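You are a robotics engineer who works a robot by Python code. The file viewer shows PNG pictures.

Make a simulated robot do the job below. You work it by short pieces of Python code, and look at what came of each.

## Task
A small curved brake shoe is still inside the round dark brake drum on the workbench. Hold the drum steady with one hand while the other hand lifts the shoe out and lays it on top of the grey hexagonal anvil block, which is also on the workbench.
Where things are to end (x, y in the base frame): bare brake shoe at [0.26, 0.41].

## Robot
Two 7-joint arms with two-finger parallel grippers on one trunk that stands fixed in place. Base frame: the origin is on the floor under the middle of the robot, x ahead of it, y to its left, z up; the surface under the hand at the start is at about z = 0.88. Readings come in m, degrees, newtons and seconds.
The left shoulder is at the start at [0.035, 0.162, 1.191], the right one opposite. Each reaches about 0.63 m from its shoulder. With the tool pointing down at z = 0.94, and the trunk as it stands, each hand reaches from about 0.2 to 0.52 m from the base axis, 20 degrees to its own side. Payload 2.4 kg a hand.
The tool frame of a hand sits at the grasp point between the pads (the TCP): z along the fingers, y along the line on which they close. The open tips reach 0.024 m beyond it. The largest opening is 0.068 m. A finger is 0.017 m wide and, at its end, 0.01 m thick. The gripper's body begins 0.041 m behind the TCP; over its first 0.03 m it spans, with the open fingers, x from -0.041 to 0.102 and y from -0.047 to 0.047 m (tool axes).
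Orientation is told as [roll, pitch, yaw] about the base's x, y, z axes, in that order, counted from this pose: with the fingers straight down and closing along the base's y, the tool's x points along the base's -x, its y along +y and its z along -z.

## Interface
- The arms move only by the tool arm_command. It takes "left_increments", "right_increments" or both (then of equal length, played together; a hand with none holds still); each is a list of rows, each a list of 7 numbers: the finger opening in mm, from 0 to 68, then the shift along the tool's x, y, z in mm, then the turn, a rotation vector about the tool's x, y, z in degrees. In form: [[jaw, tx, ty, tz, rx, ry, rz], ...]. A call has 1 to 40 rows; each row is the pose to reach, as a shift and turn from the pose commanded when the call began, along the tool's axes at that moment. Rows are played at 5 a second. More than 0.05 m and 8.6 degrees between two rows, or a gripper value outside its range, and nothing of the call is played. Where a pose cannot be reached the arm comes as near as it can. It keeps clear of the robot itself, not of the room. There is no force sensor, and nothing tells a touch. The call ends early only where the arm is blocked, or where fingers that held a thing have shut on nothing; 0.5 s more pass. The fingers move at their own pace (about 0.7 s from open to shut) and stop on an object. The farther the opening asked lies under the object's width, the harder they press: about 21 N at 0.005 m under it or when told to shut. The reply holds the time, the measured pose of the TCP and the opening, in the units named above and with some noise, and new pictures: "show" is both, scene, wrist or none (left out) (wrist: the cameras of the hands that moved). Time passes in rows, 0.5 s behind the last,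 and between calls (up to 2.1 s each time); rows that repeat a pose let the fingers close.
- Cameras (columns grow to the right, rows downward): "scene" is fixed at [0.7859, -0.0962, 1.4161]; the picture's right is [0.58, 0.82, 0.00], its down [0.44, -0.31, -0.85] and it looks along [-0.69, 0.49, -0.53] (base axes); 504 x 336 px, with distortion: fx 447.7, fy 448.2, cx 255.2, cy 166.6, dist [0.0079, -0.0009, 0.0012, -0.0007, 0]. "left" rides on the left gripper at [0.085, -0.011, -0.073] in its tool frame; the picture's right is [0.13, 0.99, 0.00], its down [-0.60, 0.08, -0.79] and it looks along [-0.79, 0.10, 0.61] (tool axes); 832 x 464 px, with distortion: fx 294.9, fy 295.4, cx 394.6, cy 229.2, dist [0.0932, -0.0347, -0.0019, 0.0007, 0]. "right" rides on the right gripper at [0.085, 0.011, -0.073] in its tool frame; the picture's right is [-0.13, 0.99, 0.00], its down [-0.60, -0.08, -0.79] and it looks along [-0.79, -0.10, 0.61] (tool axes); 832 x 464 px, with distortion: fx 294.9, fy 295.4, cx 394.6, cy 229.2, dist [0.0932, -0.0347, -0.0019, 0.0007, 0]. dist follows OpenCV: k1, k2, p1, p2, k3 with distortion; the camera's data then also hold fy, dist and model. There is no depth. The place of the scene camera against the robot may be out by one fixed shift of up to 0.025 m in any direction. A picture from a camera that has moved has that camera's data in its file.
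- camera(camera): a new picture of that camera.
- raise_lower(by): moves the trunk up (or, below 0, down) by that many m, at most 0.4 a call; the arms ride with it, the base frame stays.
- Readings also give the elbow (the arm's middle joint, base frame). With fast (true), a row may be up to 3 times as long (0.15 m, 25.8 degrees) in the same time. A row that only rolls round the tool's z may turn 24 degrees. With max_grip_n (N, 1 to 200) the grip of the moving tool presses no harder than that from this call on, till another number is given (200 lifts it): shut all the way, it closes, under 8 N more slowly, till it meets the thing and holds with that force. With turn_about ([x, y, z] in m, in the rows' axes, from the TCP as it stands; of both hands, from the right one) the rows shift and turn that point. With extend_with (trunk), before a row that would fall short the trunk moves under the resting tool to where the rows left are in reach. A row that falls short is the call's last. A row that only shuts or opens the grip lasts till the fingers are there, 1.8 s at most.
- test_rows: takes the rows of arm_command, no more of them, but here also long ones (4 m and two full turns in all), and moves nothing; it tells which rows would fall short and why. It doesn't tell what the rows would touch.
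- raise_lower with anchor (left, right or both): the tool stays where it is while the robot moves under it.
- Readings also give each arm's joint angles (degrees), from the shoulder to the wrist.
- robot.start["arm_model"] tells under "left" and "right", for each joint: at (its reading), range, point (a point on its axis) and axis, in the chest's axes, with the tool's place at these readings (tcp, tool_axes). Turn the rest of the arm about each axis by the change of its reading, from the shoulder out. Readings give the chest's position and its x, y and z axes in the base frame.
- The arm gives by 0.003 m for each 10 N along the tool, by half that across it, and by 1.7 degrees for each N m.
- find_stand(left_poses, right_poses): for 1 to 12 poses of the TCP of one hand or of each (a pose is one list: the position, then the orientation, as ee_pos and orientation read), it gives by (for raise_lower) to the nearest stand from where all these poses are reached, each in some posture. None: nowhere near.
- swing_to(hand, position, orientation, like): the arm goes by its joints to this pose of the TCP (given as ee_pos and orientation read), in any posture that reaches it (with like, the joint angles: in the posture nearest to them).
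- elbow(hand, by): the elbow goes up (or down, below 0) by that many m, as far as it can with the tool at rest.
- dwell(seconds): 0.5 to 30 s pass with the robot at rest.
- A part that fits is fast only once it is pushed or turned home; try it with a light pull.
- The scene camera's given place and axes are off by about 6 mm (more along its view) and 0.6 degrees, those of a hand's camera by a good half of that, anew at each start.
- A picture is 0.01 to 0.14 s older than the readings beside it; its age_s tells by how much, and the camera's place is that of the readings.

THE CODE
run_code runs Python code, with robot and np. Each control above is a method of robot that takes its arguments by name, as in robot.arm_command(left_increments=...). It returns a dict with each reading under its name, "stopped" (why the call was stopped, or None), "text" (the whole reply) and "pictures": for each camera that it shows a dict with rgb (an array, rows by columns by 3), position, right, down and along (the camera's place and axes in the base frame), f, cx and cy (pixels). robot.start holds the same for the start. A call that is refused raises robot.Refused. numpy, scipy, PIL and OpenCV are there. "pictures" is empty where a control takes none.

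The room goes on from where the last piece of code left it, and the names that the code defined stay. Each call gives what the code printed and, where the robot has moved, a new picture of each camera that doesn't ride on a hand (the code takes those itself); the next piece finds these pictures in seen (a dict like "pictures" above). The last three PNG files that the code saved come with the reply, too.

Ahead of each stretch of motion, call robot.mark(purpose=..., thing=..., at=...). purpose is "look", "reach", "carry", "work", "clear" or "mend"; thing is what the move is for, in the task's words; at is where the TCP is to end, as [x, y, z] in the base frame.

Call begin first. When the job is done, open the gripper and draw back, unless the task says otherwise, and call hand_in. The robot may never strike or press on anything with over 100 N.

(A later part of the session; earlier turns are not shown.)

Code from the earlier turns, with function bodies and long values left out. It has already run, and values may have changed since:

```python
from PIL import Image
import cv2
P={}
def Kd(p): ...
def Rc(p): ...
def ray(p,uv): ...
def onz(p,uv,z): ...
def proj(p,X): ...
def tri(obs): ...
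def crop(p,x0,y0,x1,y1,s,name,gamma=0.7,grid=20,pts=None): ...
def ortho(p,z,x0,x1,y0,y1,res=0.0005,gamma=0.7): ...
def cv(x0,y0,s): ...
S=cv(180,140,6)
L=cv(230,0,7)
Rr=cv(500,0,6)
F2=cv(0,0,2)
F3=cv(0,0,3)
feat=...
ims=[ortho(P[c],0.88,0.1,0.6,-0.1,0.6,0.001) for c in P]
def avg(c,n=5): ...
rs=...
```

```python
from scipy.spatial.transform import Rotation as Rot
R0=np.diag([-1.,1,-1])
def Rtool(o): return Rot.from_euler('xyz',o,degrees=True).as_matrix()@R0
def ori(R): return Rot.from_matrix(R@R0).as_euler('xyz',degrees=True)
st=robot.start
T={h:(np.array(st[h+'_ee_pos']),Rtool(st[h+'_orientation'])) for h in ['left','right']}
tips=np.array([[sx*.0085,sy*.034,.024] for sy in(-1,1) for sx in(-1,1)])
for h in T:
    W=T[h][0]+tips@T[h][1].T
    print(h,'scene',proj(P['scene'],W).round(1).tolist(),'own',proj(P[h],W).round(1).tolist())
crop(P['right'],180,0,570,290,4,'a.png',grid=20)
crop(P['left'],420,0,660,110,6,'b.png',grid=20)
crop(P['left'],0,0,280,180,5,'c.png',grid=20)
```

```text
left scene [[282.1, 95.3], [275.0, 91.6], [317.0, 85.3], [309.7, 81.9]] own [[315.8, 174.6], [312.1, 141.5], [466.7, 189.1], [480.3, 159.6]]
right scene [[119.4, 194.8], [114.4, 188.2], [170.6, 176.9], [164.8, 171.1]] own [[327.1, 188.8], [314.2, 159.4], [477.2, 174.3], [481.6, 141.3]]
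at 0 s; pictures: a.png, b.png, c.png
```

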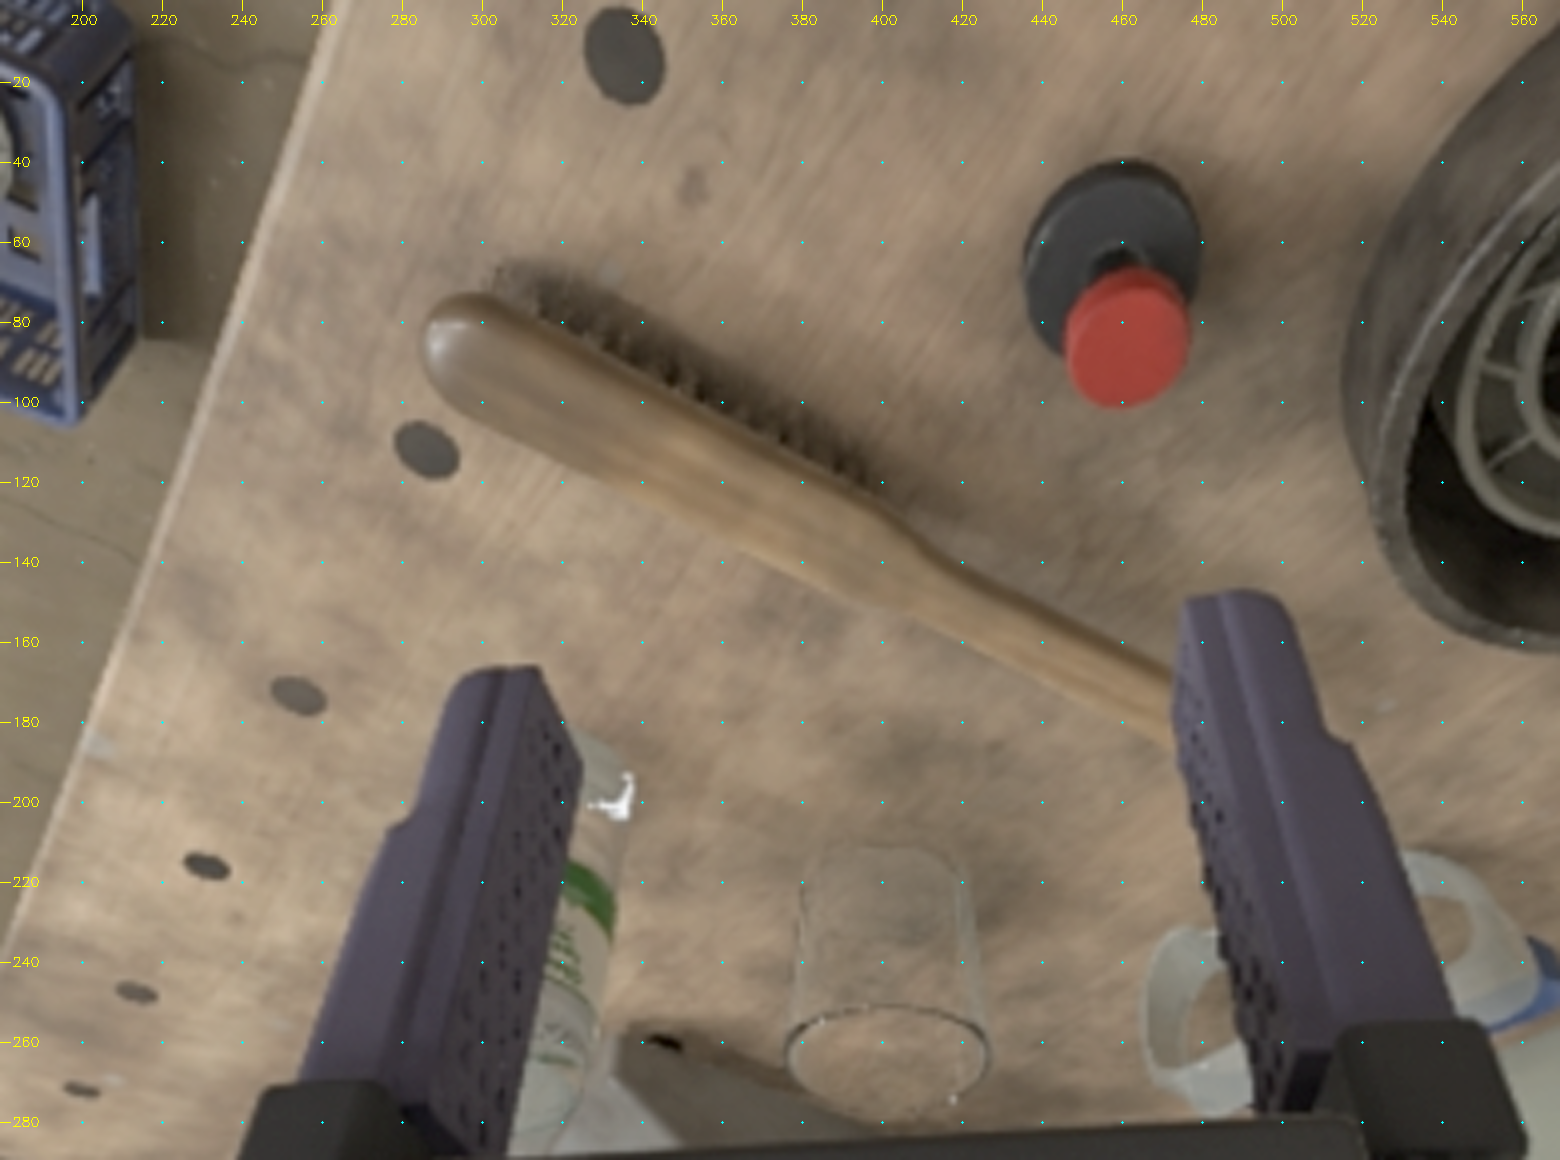

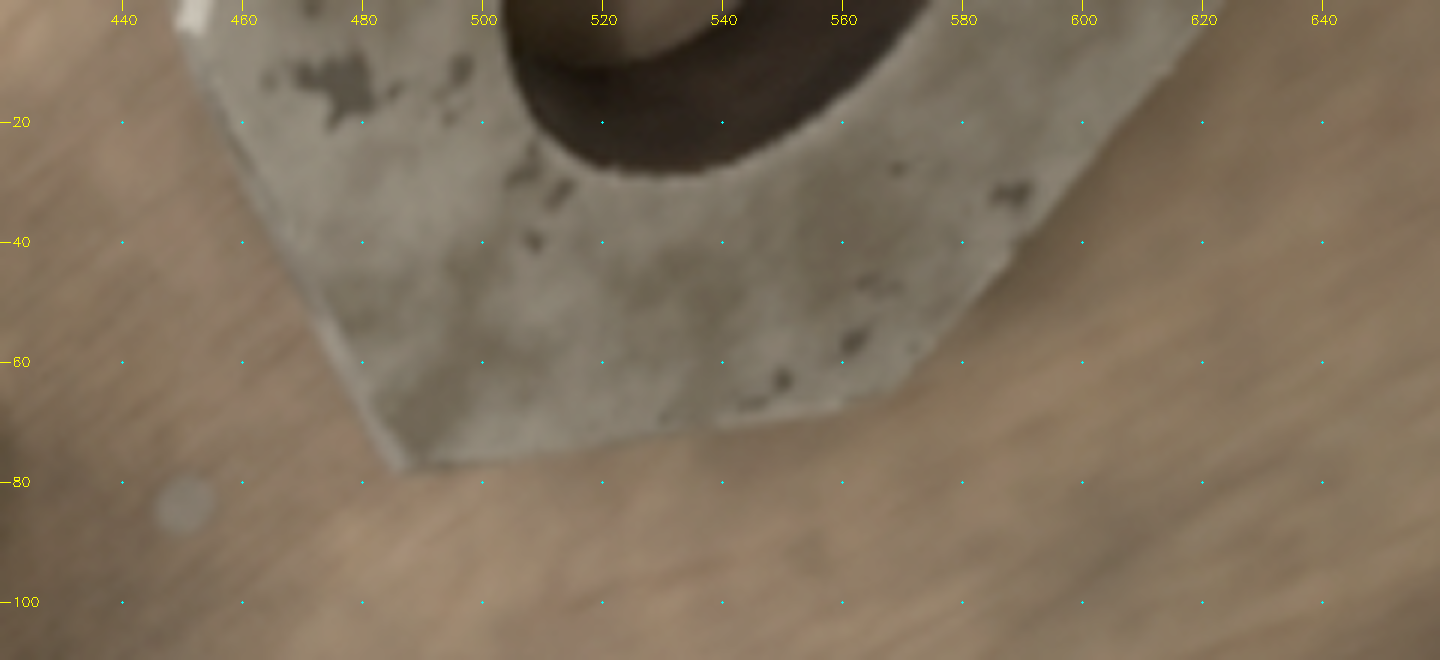

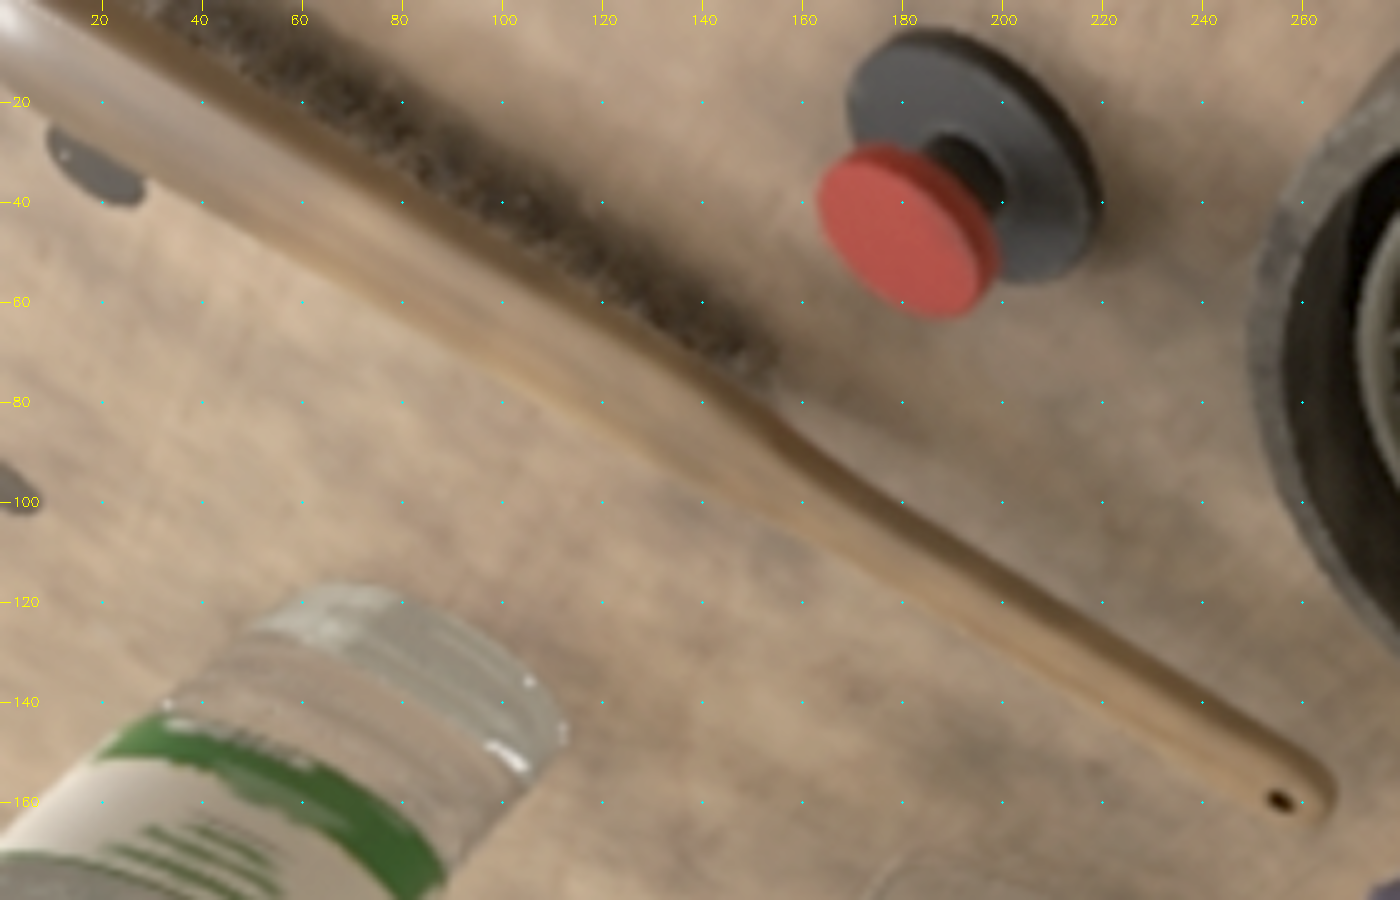

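```python
from scipy.optimize import least_squares
A_=cv(180,0,4);B_=cv(420,0,6);C_=cv(0,0,5);LF=cv(230,110,4)
pts={'eye':dict(scene=S(828,766),left=L(793,836),right=Rr(680,694)),
'tip':dict(scene=S(872,762),left=L(833,880),right=Rr(718,738)),
'incorner':dict(scene=S(525,700),left=L(470,412),right=Rr(522,358)),
'hub':dict(scene=S(689,773),left=L(704,568),right=Rr(610,446)),
'rib3in':dict(scene=S(632,827),left=L(497,708),right=Rr(385,655)),
'rib4in':dict(scene=S(703,826),left=L(585,780),right=Rr(443,695)),
'button':dict(scene=S(163,862),left=C_(900,240),right=A_(1125,350)),
'T_spot':dict(scene=S(1053,573),left=B_(185,505),right=F2(1535,72)),
'T_h1':dict(scene=F3(367,945),right=A_(624,56)),
'T_h2':dict(left=C_(96,165),right=A_(427,450)),
'T_h3':dict(left=C_(4,488),right=A_(298,695)),
'anv1':dict(scene=S(1056,372),left=B_(400,470)),
'anv2':dict(scene=S(790,343),left=B_(190,25)),
'anv3':dict(scene=S(1185,258),left=B_(885,400)),
'anvspot':dict(scene=S(848,316),left=B_(342,85)),
'spout':dict(scene=F3(1392,415),left=LF(1372,542)),
}
# finger corner obs: (cam, hand, sx, sy, uv)
fo=[('scene','left',-1,-1,(277.1,84.7)),('scene','left',-1,1,(313.3,74.6)),('scene','left',1,1,(306.7,71.3)),
('scene','right',-1,-1,(109.4,184.7)),('scene','right',-1,1,(163.6,166.6)),('scene','right',1,1,(158,160.5)),
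('left','left',1,-1,(320.5,138.3)),('left','left',-1,-1,(322.7,168)),('left','left',1,1,(496,158.5)),('left','left',-1,1,(482,187)),
('right','right',1,-1,(313.8,166.2)),('right','right',-1,-1,(325,191)),('right','right',1,1,(475.5,149.7)),('right','right',-1,1,(472.5,177))]
def corr(p,d):
    q=dict(p);R=Rot.from_rotvec(d[3:]).as_matrix()
    q['position']=p['position']+d[:3]
    for k in['right','down','along']:q[k]=R@p[k]
    return q
names=list(pts);cams=['scene','left','right']
X0=np.array([tri([(P[c],uv) for c,uv in pts[n].items()])[0] for n in names])
def res(x,show=False):
    Q={c:corr(P[c],x[6*i:6*i+6]) for i,c in enumerate(cams)}
    zt,fw,fy_,fz=x[18:22];X=x[22:].reshape(-1,3);r=[]
    r+=list(x[0:3]/.016)+list(x[3:6]/np.radians(.5))
    for i in(1,2): r+=list(x[6*i:6*i+3]/.003)+list(x[6*i+3:6*i+6]/np.radians(.3))
    r+=[(zt-.88)/.005,(fw-.008)/.001,(fy_-.034)/.0007,(fz-.024)/.001]
    for n,Xn in zip(names,X):
        for c,uv in pts[n].items():
            e=(proj(Q[c],Xn)[0]-uv);r+=list(e/.6)
            if show:print(n,c,e.round(1),end='; ')
        if show:print(Xn.round(4))
        if n.startswith('T_'):r.append((Xn[2]-zt)/.0003)
    for c,h,sx,sy,uv in fo:
        e=proj(Q[c],T[h][0]+T[h][1]@[sx*fw,sy*fy_,fz])[0]-uv;r+=list(e/(.7 if c=='scene' else 1.3))
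        if show:print(c,h,e.round(1))
    return np.array(r)
sol=least_squares(res,np.r_[np.zeros(18),.88,.008,.034,.024,X0.ravel()],loss='soft_l1',x_scale=.001)
res(sol.x,True)
print(sol.x[:18].reshape(3,6).round(4),sol.x[18:22])
cov=np.linalg.inv(sol.jac.T@sol.jac);print(np.sqrt(np.diag(cov))[18:25])
Q={c:corr(P[c],sol.x[6*i:6*i+6]) for i,c in enumerate(cams)}
```

```text
eye scene [-0.1 -0.1]; eye left [ 0.3 -0.2]; eye right [-0.1  0.2]; [0.442  0.2682 0.9137]
tip scene [-0.3 -0.2]; tip left [0.4 0.7]; tip right [-0.3 -0.3]; [0.449  0.2757 0.9167]
incorner scene [ 0.4 -0. ]; incorner left [-0.3  0.3]; incorner right [-0.  -0.4]; [0.3802 0.2209 0.9138]
hub scene [-0.4  0.1]; hub left [ 0.2 -0.2]; hub right [0.1 0.3]; [0.4082 0.2518 0.8927]
rib3in scene [ 0.4 -0.3]; rib3in left [-0.1  0.2]; rib3in right [-0.3 -0.4]; [0.4279 0.2181 0.911 ]
rib4in scene [0.1 0.3]; rib4in left [-0.3 -0.4]; rib4in right [0.4 0.3]; [0.4382 0.2314 0.9108]
button scene [-0.4  0.2]; button left [-0.1  0.2]; button right [ 0.3 -0.1]; [0.3828 0.112  0.9242]
T_spot scene [-0.1  0.4]; T_spot left [ 0.  -0.2]; T_spot right [0.1 0.2]; [0.3991 0.3973 0.8803]
T_h1 scene [ 0.2 -0. ]; T_h1 right [-0.1 -0. ]; [0.3271 0.0037 0.8803]
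T_h2 left [0.2 0. ]; T_h2 right [-0.3 -0.1]; [ 0.4109 -0.08    0.8803]
T_h3 left [-0.3 -0.4]; T_h3 right [0.4 0.7]; [ 0.4958 -0.1635  0.8802]
anv1 scene [-0.1  0.1]; anv1 left [0.1 0.1]; [0.3685 0.423  0.9238]
anv2 scene [-1.   0.2]; anv2 left [0.2 0.2]; [0.3114 0.3676 0.9234]
anv3 scene [ 0.1 -0.1]; anv3 left [-0.1 -0.1]; [0.3491 0.5012 0.9229]
anvspot scene [ 0.7 -0.2]; anvspot left [-0.2 -0.2]; [0.3149 0.3915 0.9262]
spout scene [ 0. -0.]; spout left [-0. -0.]; [0.4702 0.534  1.0618]
scene left [-0.1 -0.3]
scene left [ 0.1 -0.2]
scene left [0.1 0.2]
scene right [ 0.2 -0.2]
scene right [-0.3 -0.2]
scene right [0.1 0.7]
left left [-0.3  0.5]
left left [0.3 2.1]
left left [-0.1 -0.8]
left left [-0.4 -1.4]
right right [-0.1 -0.2]
right right [-0.1 -0. ]
right right [ 0.3 -0.3]
right right [-0.   0.2]
[[-0.0005  0.0077 -0.0174 -0.0018 -0.0008 -0.0021]
 [ 0.0043 -0.004  -0.0019 -0.0017  0.0026 -0.0009]
 [-0.0049  0.0017  0.0019 -0.0004 -0.0051  0.0031]] [0.88028067 0.00765472 0.03456757 0.02396546]
[0.00172339 0.00027199 0.00026469 0.00092714 0.00123493 0.00084033
 0.00163106]
at 0 s; pictures: none, as the robot has not moved
```

```python
inner={'left':[L(*q) for q in[(186,520),(205,380),(300,235),(420,172),(560,152),(700,170),(860,250),(1000,390),(1105,600),(230,720),(330,865),(760,1066)]],
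'right':[Rr(*q) for q in[(188,730),(215,615),(290,465),(400,335),(480,260),(620,155),(760,70),(215,865),(330,940),(470,955)]],
'scene':[S(*q) for q in[(414,670),(450,775),(560,850),(700,880),(850,868),(950,800),(985,700)]]}
outer={'left':[L(*q) for q in[(137,500),(175,300),(330,115),(560,72),(1172,690),(1120,880),(960,1045),(760,1093),(200,720),(310,880)]],
'right':[Rr(*q) for q in[(150,820),(240,935),(470,983),(800,893),(1100,705),(1300,480),(1400,280),(1420,150)]],
'scene':[S(*q) for q in[(385,670),(430,560),(560,485),(690,467),(850,502),(970,590),(1018,700)]]}
def rr(x):
    r=[]
    for D,rad in((inner,x[3]),(outer,x[4])):
        for c in D:
            W=onz(Q[c],D[c],x[2]);r+=list(np.linalg.norm(W[:,:2]-x[:2],axis=1)-rad)
    return np.array(r)*1000
s=least_squares(rr,[.408,.252,.93,.07,.078],x_scale=.001,loss='soft_l1');print(s.x.round(4),rr(s.x).round(1))
drum=s.x
ims=[ortho(Q[c],0.913,0.30,0.52,0.14,0.36,0.0004) for c in Q]
Image.fromarray(np.hstack(ims)).save('a.png')
ims=[ortho(Q[c],0.925,0.18,0.58,0.05,0.55,0.0006) for c in ['scene','left']]
Image.fromarray(np.hstack(ims)).save('b.png')
print(onz(Q['scene'],[S(912,224),S(810,216),S(1016,232),S(672,207),S(808,105),S(1045,120)],.925))
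```

```text
[0.4092 0.2516 0.9304 0.0716 0.0785] [-0.1  0.3  0.5 -0.1 -0.4 -0.1 -0.6 -1.5 -1.1  0.7  0.2  0.1  0.3 -0.3
  0.2 -0.3 -0.4 -0.4  0.5  1.6  0.7 -0.1 -0.9  0.3 -0.8 -1.3  1.6  1.2
  0.2 -0.4 -0.1  1.8  1.1  0.8 -0.9 -0.8 -0.6 -1.4 -1.5  0.7  0.  -0.2
 -0.6 -0.6 -1.7 -0.5  0.7 -0.5  0.   0.2  1.5  1.5  0.8  1.4]
[[0.28773334 0.44197475 0.925     ]
 [0.26548218 0.41856803 0.925     ]
 [0.31014006 0.4656856  0.925     ]
 [0.23586927 0.38587986 0.925     ]
 [0.2134571  0.46400754 0.925     ]
 [0.2672228  0.52286023 0.925     ]]
at 0 s; pictures: a.png, b.png
```

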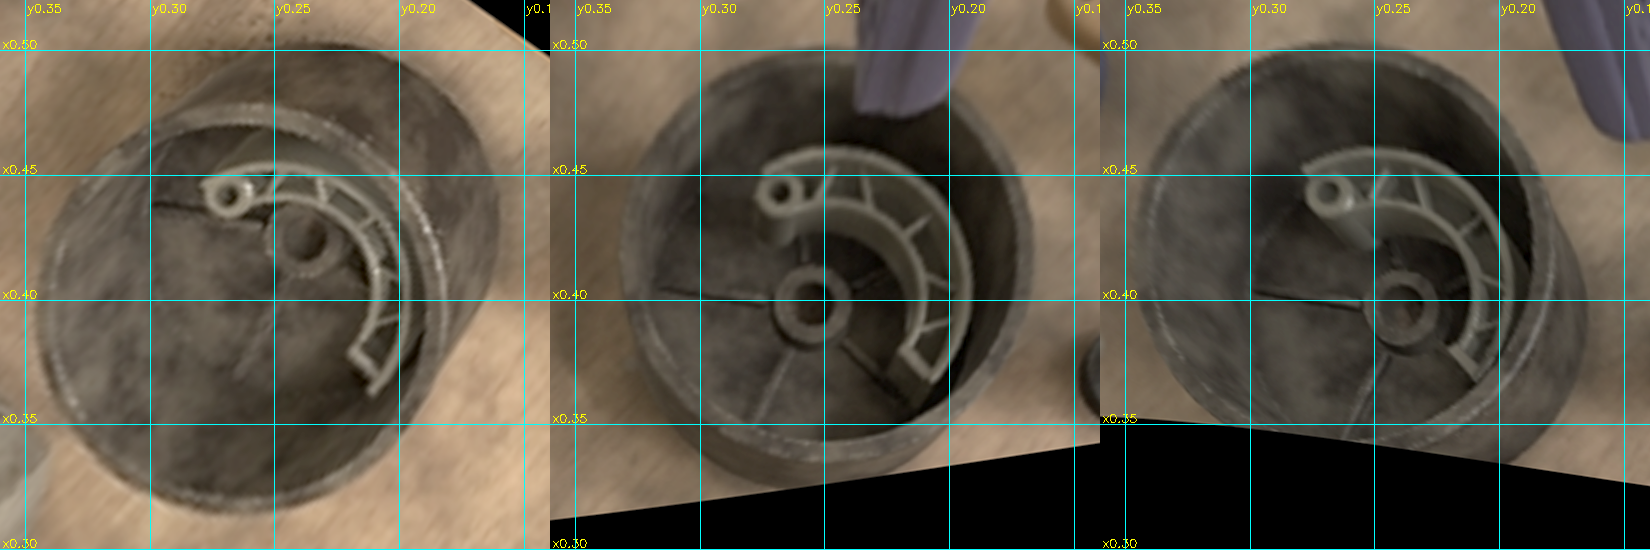

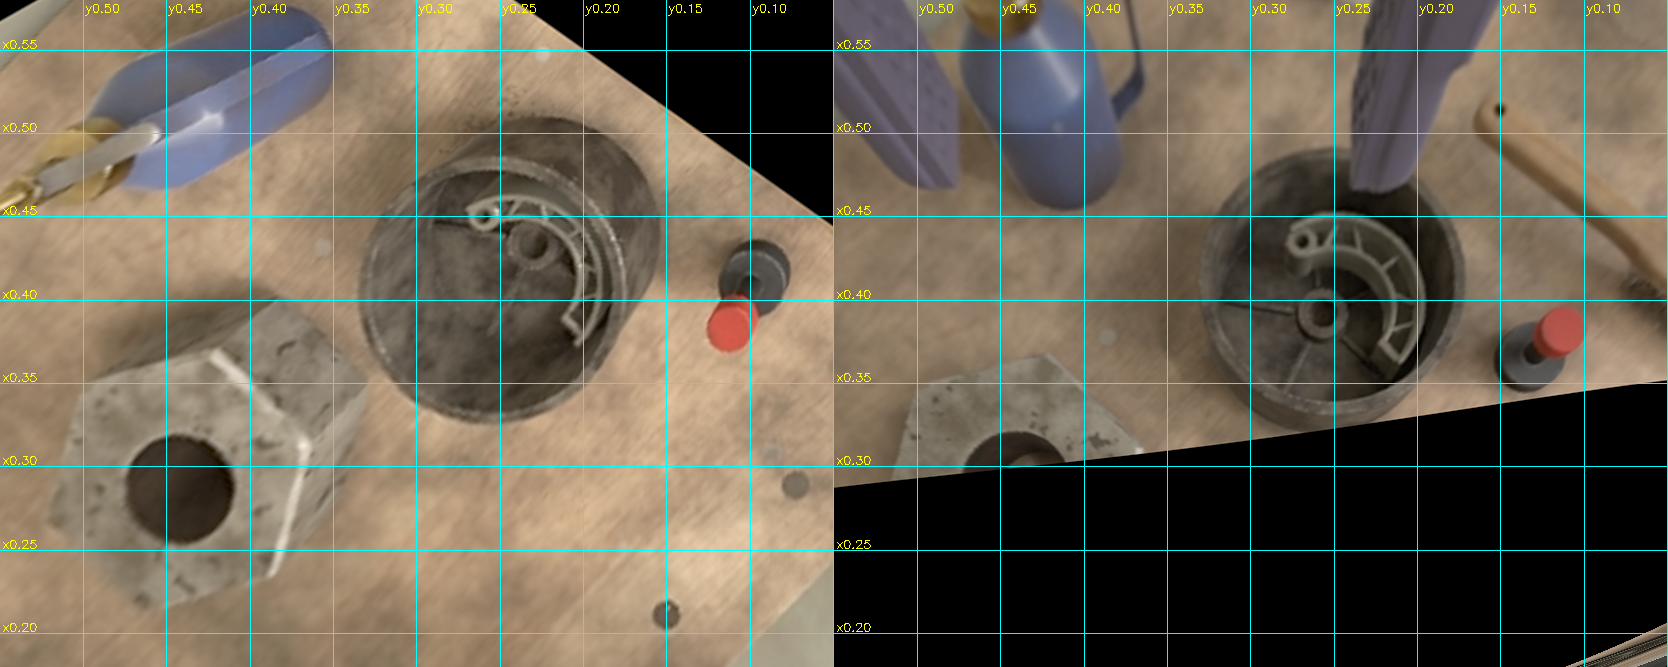

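```python
so={'left':[L(*q) for q in[(355,298),(310,370),(288,470),(300,590),(350,705),(430,805),(530,872),(630,908),(730,919),(830,895)]],
'right':[Rr(*q) for q in[(300,500),(266,600),(268,700),(310,765),(380,802),(470,811),(600,790),(715,748)]],
'scene':[S(*q) for q in[(452,700),(465,755),(520,815),(600,852),(690,864),(780,848),(850,805)]]}
si={'left':[L(*q) for q in[(445,450),(432,520),(455,620),(510,700),(590,765),(690,795)]],
'right':[Rr(*q) for q in[(470,395),(420,460),(392,550),(400,635),(450,680),(540,690)]],
'scene':[S(*q) for q in[(530,730),(560,778),(620,808),(690,816),(760,800)]]}
def rs_(x):
    r=[]
    for D,rad in((si,x[3]),(so,x[4])):
        for c in D:
            W=onz(Q[c],D[c],x[2]);r+=list(np.linalg.norm(W[:,:2]-x[:2],axis=1)-rad)
    return np.array(r)*1000
s=least_squares(rs_,[.405,.247,.913,.036,.056],x_scale=.001,loss='soft_l1');print(s.x.round(4),rs_(s.x).round(1))
shoe=s.x
for nm,W in [('ends',onz(Q['left'],[L(358,300),L(835,885),L(850,835)],shoe[2]))]:
    print(W,np.degrees(np.arctan2(W[:,1]-shoe[1],W[:,0]-shoe[0])))
for a in range(20,-131,-10):
    u=np.array([np.cos(np.radians(a)),np.sin(np.radians(a))]);print(a,round(drum[3]-np.linalg.norm(shoe[:2]+shoe[4]*u-drum[:2]),4),end=' | ')
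print()
for z in(.884,.888):
    W=onz(Q['right'],[Rr(1030,432),Rr(900,580),Rr(800,650)],z);print('floor',z,np.linalg.norm(W[:,:2]-drum[:2],axis=1))
    W=onz(Q['left'],[L(1090,660)],z);print('floor',z,np.linalg.norm(W[:,:2]-drum[:2],axis=1))
    W=onz(Q['scene'],[S(912,708),S(640,610)],z);print('floor',z,np.linalg.norm(W[:,:2]-drum[:2],axis=1))
# shoe bottom: outer blunt corner bottom in left
top=onz(Q['left'],[L(358,300),L(470,412)],shoe[2])
for z in (.884,.886,.888,.89,.892):print(z,((proj(Q['left'],np.c_[top[:,:2],[z,z]])-[230,0]+.5)*7).round())
# finger profile
for h,uvs in (('left',[(496,158.5),(520,164),(533,197),(541,203),(573,275),(578,277),(594,310)]),('right',[(313.8,166.2),(292,171),(283,203),(276,207),(255,268),(247,272)])):
    o=T[h][1].T@(Q[h]['position']-T[h][0]);v=ray(Q[h],uvs)@T[h][1]
    print((o+v*((.007-o[0])/v[:,:1])).round(4))
```

```text
[0.4037 0.2478 0.9161 0.036  0.0555] [-0.  -0.9 -2.3 -3.8 -4.  -4.   3.1  3.1  0.9 -0.5 -2.  -3.8  0.5  2.5
  2.8  2.9  3.3 -0.5 -0.   0.4  1.3  2.   2.8  2.   1.1  0.7 -0.6 -1.5
 -0.9  0.   0.3  0.5  0.2  0.3  0.9 -0.6 -0.7 -1.2 -1.5 -1.3 -0.9 -0.5]
[[0.366112   0.20812049 0.91606223]
 [0.44949755 0.27550168 0.91606223]
 [0.43923793 0.27813224 0.91606223]] [-133.38783037   31.10724915   40.40932631]
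20 0.0226 | 10 0.0221 | 0 0.0215 | -10 0.0207 | -20 0.0197 | -30 0.0186 | -40 0.0175 | -50 0.0163 | -60 0.0152 | -70 0.0141 | -80 0.013 | -90 0.0121 | -100 0.0112 | -110 0.0105 | -120 0.01 | -130 0.0096 | 
floor 0.884 [0.0730539  0.07453849 0.07281722]
floor 0.884 [0.06751043]
floor 0.884 [0.07209174 0.07375335]
floor 0.888 [0.0694935  0.07047334 0.06866661]
floor 0.888 [0.06706874]
floor 0.888 [0.06934796 0.06934471]
0.884 [[405. 209.]
 [509. 318.]]
0.886 [[402. 214.]
 [507. 323.]]
0.888 [[399. 220.]
 [504. 329.]]
0.89 [[397. 225.]
 [502. 335.]]
0.892 [[394. 231.]
 [500. 340.]]
[[ 0.007   0.035   0.0243]
 [ 0.007   0.0444  0.0223]
 [ 0.007   0.0445  0.0041]
 [ 0.007   0.0466  0.0014]
 [ 0.007   0.0472 -0.0275]
 [ 0.007   0.0485 -0.0281]
 [ 0.007   0.0489 -0.0382]]
[[ 0.007  -0.0349  0.0246]
 [ 0.007  -0.0443  0.0227]
 [ 0.007  -0.044   0.004 ]
 [ 0.007  -0.0464  0.0021]
 [ 0.007  -0.0467 -0.0254]
 [ 0.007  -0.0491 -0.0267]]
at 0 s; pictures: none, as the robot has not moved
```

```python
def rs_(x):
    r=[]
    for D,rad,z in((si,x[3],x[5]),(so,x[4],x[2])):
        for c in D:
            W=onz(Q[c],D[c],z);r+=list(np.linalg.norm(W[:,:2]-x[:2],axis=1)-rad)
    return np.array(r)*1000
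s=least_squares(rs_,[.405,.247,.913,.036,.056,.911],x_scale=.001,loss='soft_l1');print(s.x.round(4),rs_(s.x).round(1))
shoe=s.x
def U(a): return np.array([np.cos(np.radians(a)),np.sin(np.radians(a))])
def rimpose(th,t,z=.931):
    return np.r_[drum[:2]+.075*U(th),z],[0,t,th-270]
for th in(180,170,160,150):
  for t in(35,45):
    p,o=rimpose(th,t);R=Rtool(o)
    r=robot.find_stand(right_poses=[list(p)+o])
    print(th,t,p.round(3),o,R[:,2].round(2),r['text'])
def shoepose(a,z=.918): return np.r_[shoe[:2]+(shoe[3]+shoe[4])/2*U(a),z],[0,0,a+90]
for a in (-10,-20,-30):
    p,o=shoepose(a);r=robot.find_stand(left_poses=[list(p)+o]);print(a,p.round(3),r['text'])
print(r)
```

```text
[0.4039 0.2471 0.9177 0.0348 0.055  0.9115] [ 0.6  0.4 -0.  -0.7 -0.3 -0.1  0.5  0.8 -0.6 -0.3  0.   0.2  0.1 -0.1
 -1.  -0.7  1.  -0.1 -0.1 -0.   0.5  1.   1.6  0.9  0.1  0.  -0.7 -0.7
 -0.5 -0.  -0.1 -0.2 -0.7 -0.7 -0.1 -0.5 -0.2 -0.2 -0.1  0.3  0.6  0.8]
180 35 [0.334 0.252 0.931] [0, 35, -90] [-0.    0.57 -0.82] by: -0.1
180 45 [0.334 0.252 0.931] [0, 45, -90] [-0.    0.71 -0.71] by: -0.2
170 35 [0.335 0.265 0.931] [0, 35, -100] [ 0.1   0.56 -0.82] by: -0.1
170 45 [0.335 0.265 0.931] [0, 45, -100] [ 0.12  0.7  -0.71] by: -0.1
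160 35 [0.339 0.277 0.931] [0, 35, -110] [ 0.2   0.54 -0.82] by: None
160 45 [0.339 0.277 0.931] [0, 45, -110] [ 0.24  0.66 -0.71] by: -0.1
150 35 [0.344 0.289 0.931] [0, 35, -120] [ 0.29  0.5  -0.82] by: None
150 45 [0.344 0.289 0.931] [0, 45, -120] [ 0.35  0.61 -0.71] by: None
-10 [0.448 0.239 0.918] by: -0.2
-20 [0.446 0.232 0.918] by: -0.2
-30 [0.443 0.225 0.918] by: -0.2
{'stopped': None, 'text': 'by: -0.2', 'by': -0.2, 'pictures': {}}
at 0 s; pictures: scene
```

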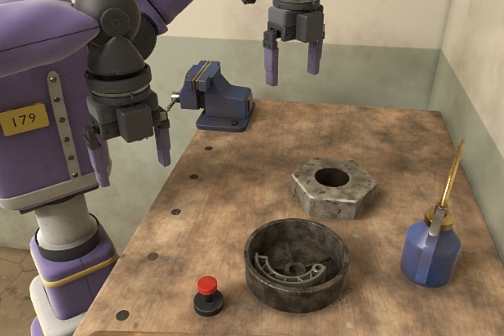

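```python
AM=robot.start['arm_model']
def fk(h,q,cp,cR):
    m=AM[h];R=np.eye(3);t=np.zeros(3);pts=[]
    for i in range(7):
        p=np.array(m['point'][i]);a=np.array(m['axis'][i]);a=a/np.linalg.norm(a)
        pts.append(R@p+t)
        Ri=Rot.from_rotvec(a*np.radians(q[i]-m['at'][i])).as_matrix()
        t=R@(p-Ri@p)+t;R=R@Ri
    return cp+cR@(R@m['tcp']+t), cR@R@np.array(m['tool_axes']).T, cp+np.array(pts)@cR.T
cp0=np.array(st['chest position']);cR0=np.array(st['chest axes']).T
for h in AM:
    p,R,pp=fk(h,AM[h]['at'],cp0,cR0);print(p,ori(R),pp.round(3))
def ik(h,p,R,q0,cp,cR,w=1e-3):
    lo,hi=np.array(AM[h]['range']).T
    def f(q):
        a,B,_=fk(h,q,cp,cR)
        return np.r_[(a-p)*100,Rot.from_matrix(B@R.T).as_rotvec()*20,w*(q-q0)]
    s=least_squares(f,np.clip(q0,lo+1,hi-1),bounds=(lo,hi),max_nfev=60)
    return s.x,np.linalg.norm(s.fun[:6])
def interp(p0,R0_,p1,R1,n):
    rv=Rot.from_matrix(R1@R0_.T).as_rotvec()
    return [(p0+(p1-p0)*s,Rot.from_rotvec(rv*s).as_matrix()@R0_) for s in np.linspace(0,1,n+1)[1:]]
for dz in(0,-.05,-.1,-.15,-.2):
    cp=cp0+[0,0,dz]
    for h,(p,o) in (('left',shoepose(-20)),('right',rimpose(175,45))):
        q=np.array(AM[h]['at'])
        for a,B in interp(T[h][0]+[0,0,dz],T[h][1],p,Rtool(o),6): q,e=ik(h,a,B,q,cp,cR0)
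        print(dz,h,q.round(),round(e,3),fk(h,q,cp,cR0)[2][[3,5]].round(3).tolist())
print('vise',onz(Q['scene'],[F3(592,385),F3(738,392),F3(765,315)],.88))
print(onz(Q['scene'],[F3(580,240),F3(630,182)],1.0))
print('edge',onz(Q['scene'],[F3(590,395),F3(222,1005)],.88))
print('can',onz(Q['scene'],[F3(1285,805)],.88),tri([(Q['scene'],F3(1322,640)),(Q['left'],F2(908,436)),(Q['right'],F2(1565,420))]))
```

```text
[0.29927312 0.31799271 1.18074398] [ 0.07511987 -0.21227799  0.01768931] [[0.037 0.101 1.19 ]
 [0.037 0.162 1.19 ]
 [0.042 0.222 1.229]
 [0.081 0.358 1.323]
 [0.155 0.359 1.34 ]
 [0.299 0.318 1.347]
 [0.299 0.318 1.292]]
[0.31942726 0.05416083 1.12360651] [ 0.08014539 -0.18371567 -0.00827792] [[ 0.037 -0.101  1.19 ]
 [ 0.037 -0.163  1.19 ]
 [ 0.105 -0.17   1.209]
 [ 0.268 -0.16   1.256]
 [ 0.301 -0.094  1.272]
 [ 0.319  0.054  1.29 ]
 [ 0.319  0.054  1.235]]
0 left [-66. 147.  27.  78. 126. -42.  91.] 3.568 [[0.239, 0.282, 1.24], [0.408, 0.241, 1.102]]
0 right [ 70. -21. -95.  48. -92.  35. -23.] 0.0 [[0.233, -0.054, 1.102], [0.324, 0.141, 1.048]]
-0.05 left [-66. 147.  35.  71. 125. -56.  89.] 1.28 [[0.24, 0.28, 1.193], [0.431, 0.235, 1.089]]
-0.05 right [ 79. -18. -94.  58. -93.  38. -13.] 0.0 [[0.249, -0.065, 1.082], [0.324, 0.141, 1.048]]
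-0.1 left [-65. 147.  43.  65. 123. -69.  88.] 0.0 [[0.239, 0.277, 1.151], [0.446, 0.232, 1.084]]
-0.1 right [ 87. -16. -92.  63. -89.  42.  -9.] 0.0 [[0.257, -0.07, 1.063], [0.324, 0.141, 1.048]]
-0.15 left [-59. 147.  45.  64. 124. -76.  88.] 0.0 [[0.232, 0.277, 1.122], [0.446, 0.232, 1.084]]
-0.15 right [ 95. -16. -89.  64. -84.  46.  -7.] 0.0 [[0.259, -0.071, 1.045], [0.324, 0.141, 1.048]]
-0.2 left [-56. 147.  52.  59. 122. -87.  87.] 0.001 [[0.228, 0.275, 1.082], [0.446, 0.232, 1.084]]
-0.2 right [102. -17. -86.  61. -78.  51.  -8.] 0.0 [[0.256, -0.069, 1.025], [0.324, 0.141, 1.048]]
vise [[-0.11762763  0.37094184  0.88      ]
 [-0.03645456  0.46350031  0.88      ]
 [-0.14840035  0.56998959  0.88      ]]
[[-0.13593924  0.37978431  1.        ]
 [-0.23339866  0.48322987  1.        ]]
edge [[-0.10284259  0.3608635   0.88      ]
 [ 0.32060517 -0.06224853  0.88      ]]
can [[0.52125275 0.43560049 0.88      ]] (array([0.52067199, 0.42580944, 0.99309536]), [0.002, 0.0013, 0.0008])
at 0 s; pictures: none, as the robot has not moved
```

```python
def row(base,p,R,jaw):
    p0,Rb=base
    return [float(jaw)]+list(map(float,Rb.T@(np.array(p)-p0)*1000))+list(map(float,Rot.from_matrix(Rb.T@R).as_rotvec(degrees=True)))
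for a in(-20,-50,-90):
    p,o=shoepose(a)
    r=robot.test_rows(left_increments=[row(T['left'],p+[0,0,.08],Rtool(o),27),row(T['left'],p,Rtool(o),27)]);print(a,r)
for th,t in((180,45),(170,45),(195,45),(180,35)):
    p,o=rimpose(th,t)
    r=robot.test_rows(right_increments=[row(T['right'],p+[0,0,.06],Rtool(o),27),row(T['right'],p,Rtool(o),27)]);print(th,t,r['text'])
```

```text
-20 {'stopped': None, 'text': 'left hand would fall short: row 1, 2 (row 1: joint 1, 2 at its end (1 is at the shoulder); short by 0.004 m and 1.0 degrees; another posture of the arm reaches the last pose; with extend_with the robot looks for a place from which the rows are in reach)', 'left hand would fall short': 'row 1, 2 (row 1: joint 1, 2 at its end (1 is at the shoulder); short by 0.004 m and 1.0 degrees; another posture of the arm reaches the last pose; with extend_with the robot looks for a place from which the rows are in reach)', 'pictures': {}}
-50 {'stopped': None, 'text': 'left hand would fall short: row 2 (row 2: joint 1, 2 at its end (1 is at the shoulder); short by 0.07 m and 0.0 degrees; another posture of the arm reaches the last pose; with extend_with the robot looks for a place from which the rows are in reach)', 'left hand would fall short': 'row 2 (row 2: joint 1, 2 at its end (1 is at the shoulder); short by 0.07 m and 0.0 degrees; another posture of the arm reaches the last pose; with extend_with the robot looks for a place from which the rows are in reach)', 'pictures': {}}
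-90 {'stopped': None, 'text': 'left hand would fall short: row 2 (row 2: joint 1, 2 at its end (1 is at the shoulder); short by 0.031 m and 0.0 degrees; another posture of the arm reaches the last pose; with extend_with the robot looks for a place from which the rows are in reach)', 'left hand would fall short': 'row 2 (row 2: joint 1, 2 at its end (1 is at the shoulder); short by 0.031 m and 0.0 degrees; another posture of the arm reaches the last pose; with extend_with the robot looks for a place from which the rows are in reach)', 'pictures': {}}
180 45 every row is in reach
170 45 every row is in reach
195 45 every row is in reach
180 35 right hand would fall short: row 2 (row 2: joint 2 at its end (1 is at the shoulder); short by 0.025 m and 0.0 degrees; the last pose is in reach with the trunk moved by -0.1 m; with extend_with the robot looks for a place from which the rows are in reach)
at 0 s; pictures: scene
```

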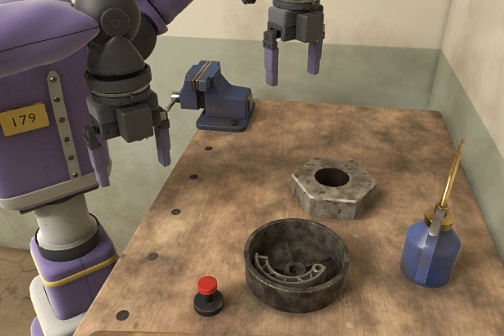

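```python
rng=np.random.default_rng(0)
def allik(h,p,R,cp,n=40):
    lo,hi=np.array(AM[h]['range']).T;out=[]
    for i in range(n):
        q,e=ik(h,p,R,rng.uniform(lo,hi),cp,cR0,w=3e-4)
        if e<.02: out.append(q)
    return sorted(out,key=lambda q:(np.sign(q[5]),fk(h,q,cp,cR0)[2][3][2]))
p,o=shoepose(-20)
for q in allik('left',p,Rtool(o),cp0,60): print(q.round(),fk('left',q,cp0,cR0)[2][3].round(3))
print()
for q in allik('left',np.array([.28,.395,.955]),Rtool([0,0,-10]),cp0,60): print(q.round(),fk('left',q,cp0,cR0)[2][3].round(3))
```

```text
[  53.    0.   20.   57.  -15. -105.   53.] [0.234 0.172 1.053]
[  54.   23.  -25.   57.   34. -101.   77.] [0.225 0.244 1.064]
[ 56.  26. -34.  57.  42. -98.  81.] [0.225 0.255 1.073]
[ 58.  29. -40.  57.  48. -96.  83.] [0.226 0.262 1.08 ]
[ 65.  34. -59.  57.  63. -89.  88.] [0.229 0.276 1.101]
[ 72.  36. -75.  57.  74. -82.  90.] [0.233 0.283 1.12 ]
[  84.   37. -101.   57.   93.  -72.   91.] [0.241 0.284 1.151]
[ 86. -17. 105.  57. -94. -71.  29.] [0.27  0.115 1.153]
[  88.   36. -109.   57.   98.  -69.   91.] [0.243 0.281 1.161]
[  90.   35. -115.   57.  103.  -66.   90.] [0.245 0.279 1.167]
[  91.   35. -117.   57.  104.  -66.   90.] [0.246 0.278 1.17 ]
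[  92.  -15.  118.   57. -105.  -65.   30.] [0.273 0.122 1.17 ]
[  94.   33. -124.   57.  110.  -62.   89.] [0.249 0.274 1.178]
[  95.  -13.  126.   57. -112.  -62.   32.] [0.275 0.128 1.18 ]
[  96.   32. -129.   57.  115.  -60.   88.] [0.251 0.271 1.183]
[  96.   32. -130.   57.  115.  -60.   88.] [0.251 0.27  1.184]
[  98.  -11.  134.   57. -120.  -58.   34.] [0.276 0.136 1.19 ]
[ 102.   26. -147.   57.  132.  -53.   83.] [0.259 0.254 1.201]
[ 102.   -6.  146.   57. -135.  -53.   39.] [0.277 0.151 1.203]
[ 102.   -6.  147.   57. -136.  -52.   39.] [0.277 0.152 1.204]
[  61.  -11.   48.   57.  136.   97. -141.] [0.246 0.135 1.075]
[  57.   28.  -37.   57. -135.   97.  -98.] [0.225 0.258 1.076]
[  60.   30.  -45.   57. -128.   94.  -96.] [0.226 0.266 1.085]
[  61.   31.  -49.   57. -125.   92.  -95.] [0.227 0.269 1.09 ]
[  68.   35.  -65.   57. -112.   86.  -91.] [0.23  0.279 1.109]
[ 78.  37. -88.  57. -97.  77. -89.] [0.236 0.285 1.135]
[ 79.  37. -89.  57. -96.  77. -89.] [0.237 0.285 1.137]
[ 83.  37. -98.  57. -90.  73. -89.] [0.239 0.284 1.147]
[ 83.  37. -98.  57. -90.  73. -89.] [0.239 0.284 1.148]
[  88.   36. -109.   57.  -81.   69.  -89.] [0.243 0.281 1.161]
[  98.   30. -135.   57.  -60.   58.  -93.] [0.253 0.266 1.19 ]

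[  53.    2.   65.   97.  -48. -115.  -90.] [0.225 0.194 1.043]
[  53.    2.   65.   97.  -48. -115.  -90.] [0.225 0.194 1.043]
[  2.  66.   9.  97.  67. -99.  -7.] [0.059 0.383 1.097]
[  1.  69.   7.  97.  69. -97.  -6.] [0.058 0.386 1.105]
[ -1.  80.  -1.  97.  79. -85.  -3.] [0.059 0.397 1.144]
[ 17.  88. -27.  97.  86. -77.  -2.] [0.064 0.4   1.174]
[ 20.  88. -30.  97.  86. -76.  -2.] [0.064 0.4   1.175]
[ 25.  88. -36.  97.  86. -76.  -2.] [0.065 0.4   1.176]
[ 43.  89. -54.  97.  87. -75.  -2.] [0.065 0.401 1.179]
[ 65.  89. -77.  97.  87. -75.  -1.] [0.066 0.401 1.181]
[ 106.   89. -119.   97.   88.  -74.   -1.] [0.067 0.401 1.184]
[-27.  95.  10.  97.  92. -69.  -1.] [0.072 0.4   1.199]
[-26. 113.  -8.  97. 110. -50.  -6.] [0.103 0.384 1.255]
[ 114.    9.  127.   97. -111.  -50. -101.] [0.26  0.22  1.257]
[ 125.   18.  138.   97. -131.  -37.  -90.] [0.236 0.254 1.287]
[-34. 130. -19.  97. 137. -34. -21.] [0.146 0.35  1.292]
[ 61.  -1.  73.  97. 122. 107.  84.] [0.243 0.182 1.068]
[   3.   62.   12.   97. -117.  103.  171.] [0.062 0.375 1.081]
[   2.   64.   10.   97. -115.  101.  172.] [0.061 0.379 1.089]
[   2.   64.   10.   97. -115.  101.  172.] [0.061 0.379 1.089]
[ 73.  -3.  85.  97. 110.  96.  78.] [0.262 0.174 1.106]
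[ 87.  -3. 100.  97.  97.  81.  75.] [0.275 0.176 1.16 ]
[ 90.  -2. 103.  97.  95.  78.  74.] [0.276 0.178 1.17 ]
[ 94.  -1. 107.  97.  92.  74.  74.] [0.276 0.182 1.184]
[104.   3. 117.  97.  82.  62.  75.] [0.272 0.197 1.222]
[106.   4. 119.  97.  80.  60.  75.] [0.271 0.2   1.228]
[-29. 121. -13.  97. -59.  42. 169.] [0.123 0.369 1.276]
[-33. 128. -18.  97. -46.  36. 161.] [0.141 0.354 1.29 ]
[-37. 136. -22.  97. -30.  31. 149.] [0.161 0.336 1.299]
[133.  29. 147.  97.  19.  29. 111.] [0.207 0.29  1.302]
[133.  29. 147.  97.  19.  29. 111.] [0.207 0.29  1.302]
[133.  29. 147.  97.  19.  29. 111.] [0.207 0.29  1.302]
[133.  29. 147.  97.  19.  29. 111.] [0.207 0.29  1.302]
[-44. 147. -30.  97.   6.  28. 122.] [0.194 0.303 1.304]
[-42. 144. -27.  97.  -5.  28. 130.] [0.185 0.313 1.304]
at 0 s; pictures: none, as the robot has not moved
```

```python
W=onz(Q['scene'],[(305,42.3),(322,39),(295.5,39.3),(283.5,41.3)],T['left'][0][2]+.041);print(((W-T['left'][0])@T['left'][1]).round(4))
W=onz(Q['scene'],[(128,142.3),(152.5,135),(120,135),(104,139.7),(160,124)],T['right'][0][2]+.041);print(((W-T['right'][0])@T['right'][1]).round(4))
for h,uvs in (('left',[(275.5,281),(569,299.5)]),('right',[(264,292),(518,279.5)])):
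    o=T[h][1].T@(Q[h]['position']-T[h][0]);v=ray(Q[h],uvs)@T[h][1]
    print(o.round(4),(o+v*((-.041-o[2])/v[:,2:])).round(4))
for th,t in((170,42),(165,45),(165,48),(160,45),(160,48),(160,50),(155,50),(155,54),(150,54)):
    p,o=rimpose(th,t,.933)
    r=robot.test_rows(right_increments=[row(T['right'],p+[0,0,.05],Rtool(o),27),row(T['right'],p,Rtool(o),27)]);print(th,t,r['text'])
    q,e=ik('right',p,Rtool(o),np.array([70,-15,-95,48,-92,35,-23.]),cp0,cR0);print('   ',q.round(),round(e,3))
p,o=shoepose(-20,1.03)
qL,e=ik('left',p,Rtool(o),np.array([110,32,-135,60,120,-75,88.]),cp0,cR0);print(qL,e)
q0=np.array(AM['left']['at'])
for s in np.linspace(0,1,11):
    a,B,pp=fk('left',q0+(qL-q0)*s,cp0,cR0);print(a.round(3),ori(B).round(),pp[3].round(3))
```

```text
[[-0.0395 -0.0145 -0.041 ]
 [-0.0415  0.014  -0.041 ]
 [-0.0218 -0.0161 -0.041 ]
 [-0.0195 -0.035  -0.0409]]
[[-0.0396 -0.0142 -0.041 ]
 [-0.0395  0.0142 -0.041 ]
 [-0.0187 -0.0151 -0.041 ]
 [-0.019  -0.0333 -0.041 ]
 [-0.0195  0.0325 -0.041 ]]
[ 0.0792 -0.0157 -0.0718] [[ 0.018  -0.0338 -0.041 ]
 [ 0.0179  0.0341 -0.041 ]]
[ 0.0892  0.0112 -0.0765] [[ 0.0197 -0.0329 -0.041 ]
 [ 0.0184  0.0334 -0.041 ]]
170 42 every row is in reach
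    [  68.  -23.  -90.   47. -106.   40.  -12.] 0.117
165 45 every row is in reach
    [  66.  -23.  -90.   49. -115.   37.   -2.] 0.079
165 48 every row is in reach
    [  69.  -22.  -97.   51. -111.   30.    2.] 0.001
160 45 right hand would fall short: row 2 (row 2: joint 2 at its end (1 is at the shoulder); short by 0.011 m and 0.0 degrees; the last pose is in reach with the trunk moved by -0.05 m; with extend_with the robot looks for a place from which the rows are in reach)
    [  65.  -23.  -90.   51. -125.   37.   10.] 0.603
160 48 every row is in reach
    [  64.  -23.  -90.   51. -126.   34.   10.] 0.179
160 50 every row is in reach
    [  65.  -23.  -93.   51. -125.   31.   12.] 0.001
155 50 right hand would fall short: row 2 (row 2: joint 2 at its end (1 is at the shoulder); short by 0.008 m and 0.0 degrees; the last pose is in reach with the trunk moved by -0.05 m; with extend_with the robot looks for a place from which the rows are in reach)
    [  62.  -23.  -90.   52. -137.   34.   22.] 0.56
155 54 every row is in reach
    [  61.  -23.  -90.   51. -141.   30.   24.] 0.083
150 54 right hand would fall short: row 2 (row 2: joint 2 at its end (1 is at the shoulder); short by 0.024 m and 0.0 degrees; the last pose is in reach with the trunk moved by -0.05 m; with extend_with the robot looks for a place from which the rows are in reach)
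    [  60.  -23.  -90.   53. -151.   32.   36.] 0.853
[ 115.35751649   34.47875158 -132.72134441   65.44372187  120.0080562
  -72.26331831   89.35907519] 7.299446849935467e-05
[0.299 0.318 1.181] [ 0. -0.  0.] [0.081 0.358 1.323]
[0.286 0.359 1.155] [-9. -1. 18.] [0.056 0.379 1.291]
[0.281 0.378 1.116] [-18.   4.  32.] [0.045 0.394 1.253]
[0.287 0.374 1.072] [-24.  13.  41.] [0.05  0.401 1.215]
[0.303 0.35  1.032] [-26.  22.  47.] [0.069 0.4   1.181]
[0.325 0.314 1.001] [-25.  29.  50.] [0.099 0.392 1.159]
[0.348 0.273 0.982] [-20.  33.  53.] [0.135 0.378 1.15 ]
[0.37  0.239 0.974] [-13.  32.  57.] [0.171 0.359 1.157]
[0.393 0.217 0.977] [-6. 26. 61.] [0.203 0.335 1.178]
[0.418 0.215 0.994] [-1. 15. 65.] [0.226 0.309 1.21 ]
[0.446 0.232 1.03 ] [ 0.  0. 70.] [0.236 0.281 1.251]
at 0 s; pictures: scene
```

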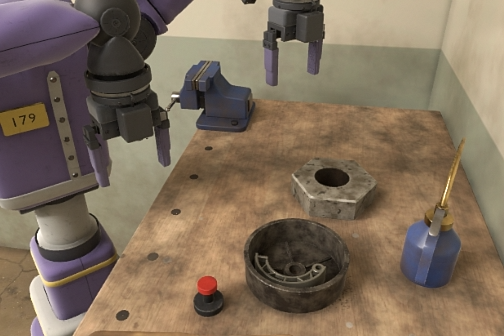

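```python
# camera corrections in tool frames
CC={}
for h in('left','right'):
    Rt=T[h][1];CC[h]=(Rc(P[h])@(Q[h]['position']-P[h]['position']),Rc(Q[h])@Rc(P[h]).T)
def fix(c,p):
    q=dict(p)
    if c=='scene':
        for k in['position','right','down','along']:q[k]=Q['scene'][k]
        return q
    R=Rc(p);q['position']=p['position']+R.T@CC[c][0];q['right'],q['down'],q['along']=CC[c][1]@R
    return q
p,o=shoepose(-20,1.04)
qL,e=ik('left',p,Rtool(o),np.array([118,32,-138,65,125,-72,88.]),cp0,cR0);print(qL.round(),e)
robot.mark(purpose='reach',thing='brake shoe',at=[float(v) for v in shoepose(-20,.921)[0]])
r=robot.swing_to(hand='left',position=[float(v) for v in p],orientation=[float(v) for v in o],like=[float(v) for v in qL])
print(r['text'])
cmd={'left':(p,Rtool(o)),'right':T['right']}
P1={c:fix(c,avg(c,2)[0]) for c in cams}
Image.fromarray(P1["scene"]["rgb"]).resize((1512,1008),Image.LANCZOS).save("scene.png")
Image.fromarray(P1["left"]["rgb"]).resize((1664,928),Image.LANCZOS).save("left.png")
Image.fromarray(P1["right"]["rgb"]).resize((1664,928),Image.LANCZOS).save("right.png")
```

```text
[ 119.   33. -138.   65.  125.  -71.   88.] 7.594427637570755e-06
clock: 4.2
left_ee_pos: [0.4458, 0.2318, 1.0392]
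left_orientation: [0.0, 0.2, 70.0]
left_gripper_width: 0.0679
left_joint angles: [117.8, 35.5, -132.7, 68.1, 119.8, -73.1, 90.6]
left_elbow: [0.2314, 0.2861, 1.259]
right_ee_pos: [0.3221, 0.0575, 1.122]
right_orientation: [-0.1, 0.0, -0.1]
right_gripper_width: 0.0678
right_joint angles: [109.1, 5.4, -85.1, 87.3, -74.9, 96.9, -96.5]
right_elbow: [0.265, -0.1567, 1.257]
trunk travel left (down, up): [-0.404, 0.445]
chest position: [0.0212, 0.0027, 1.1907]
chest axes: [[0.9978, -0.0001, -0.0668], [0.0, 1.0, -0.0016], [0.0668, 0.0016, 0.9978]]
at 4 s; pictures: scene, scene.png, left.png, right.png
```

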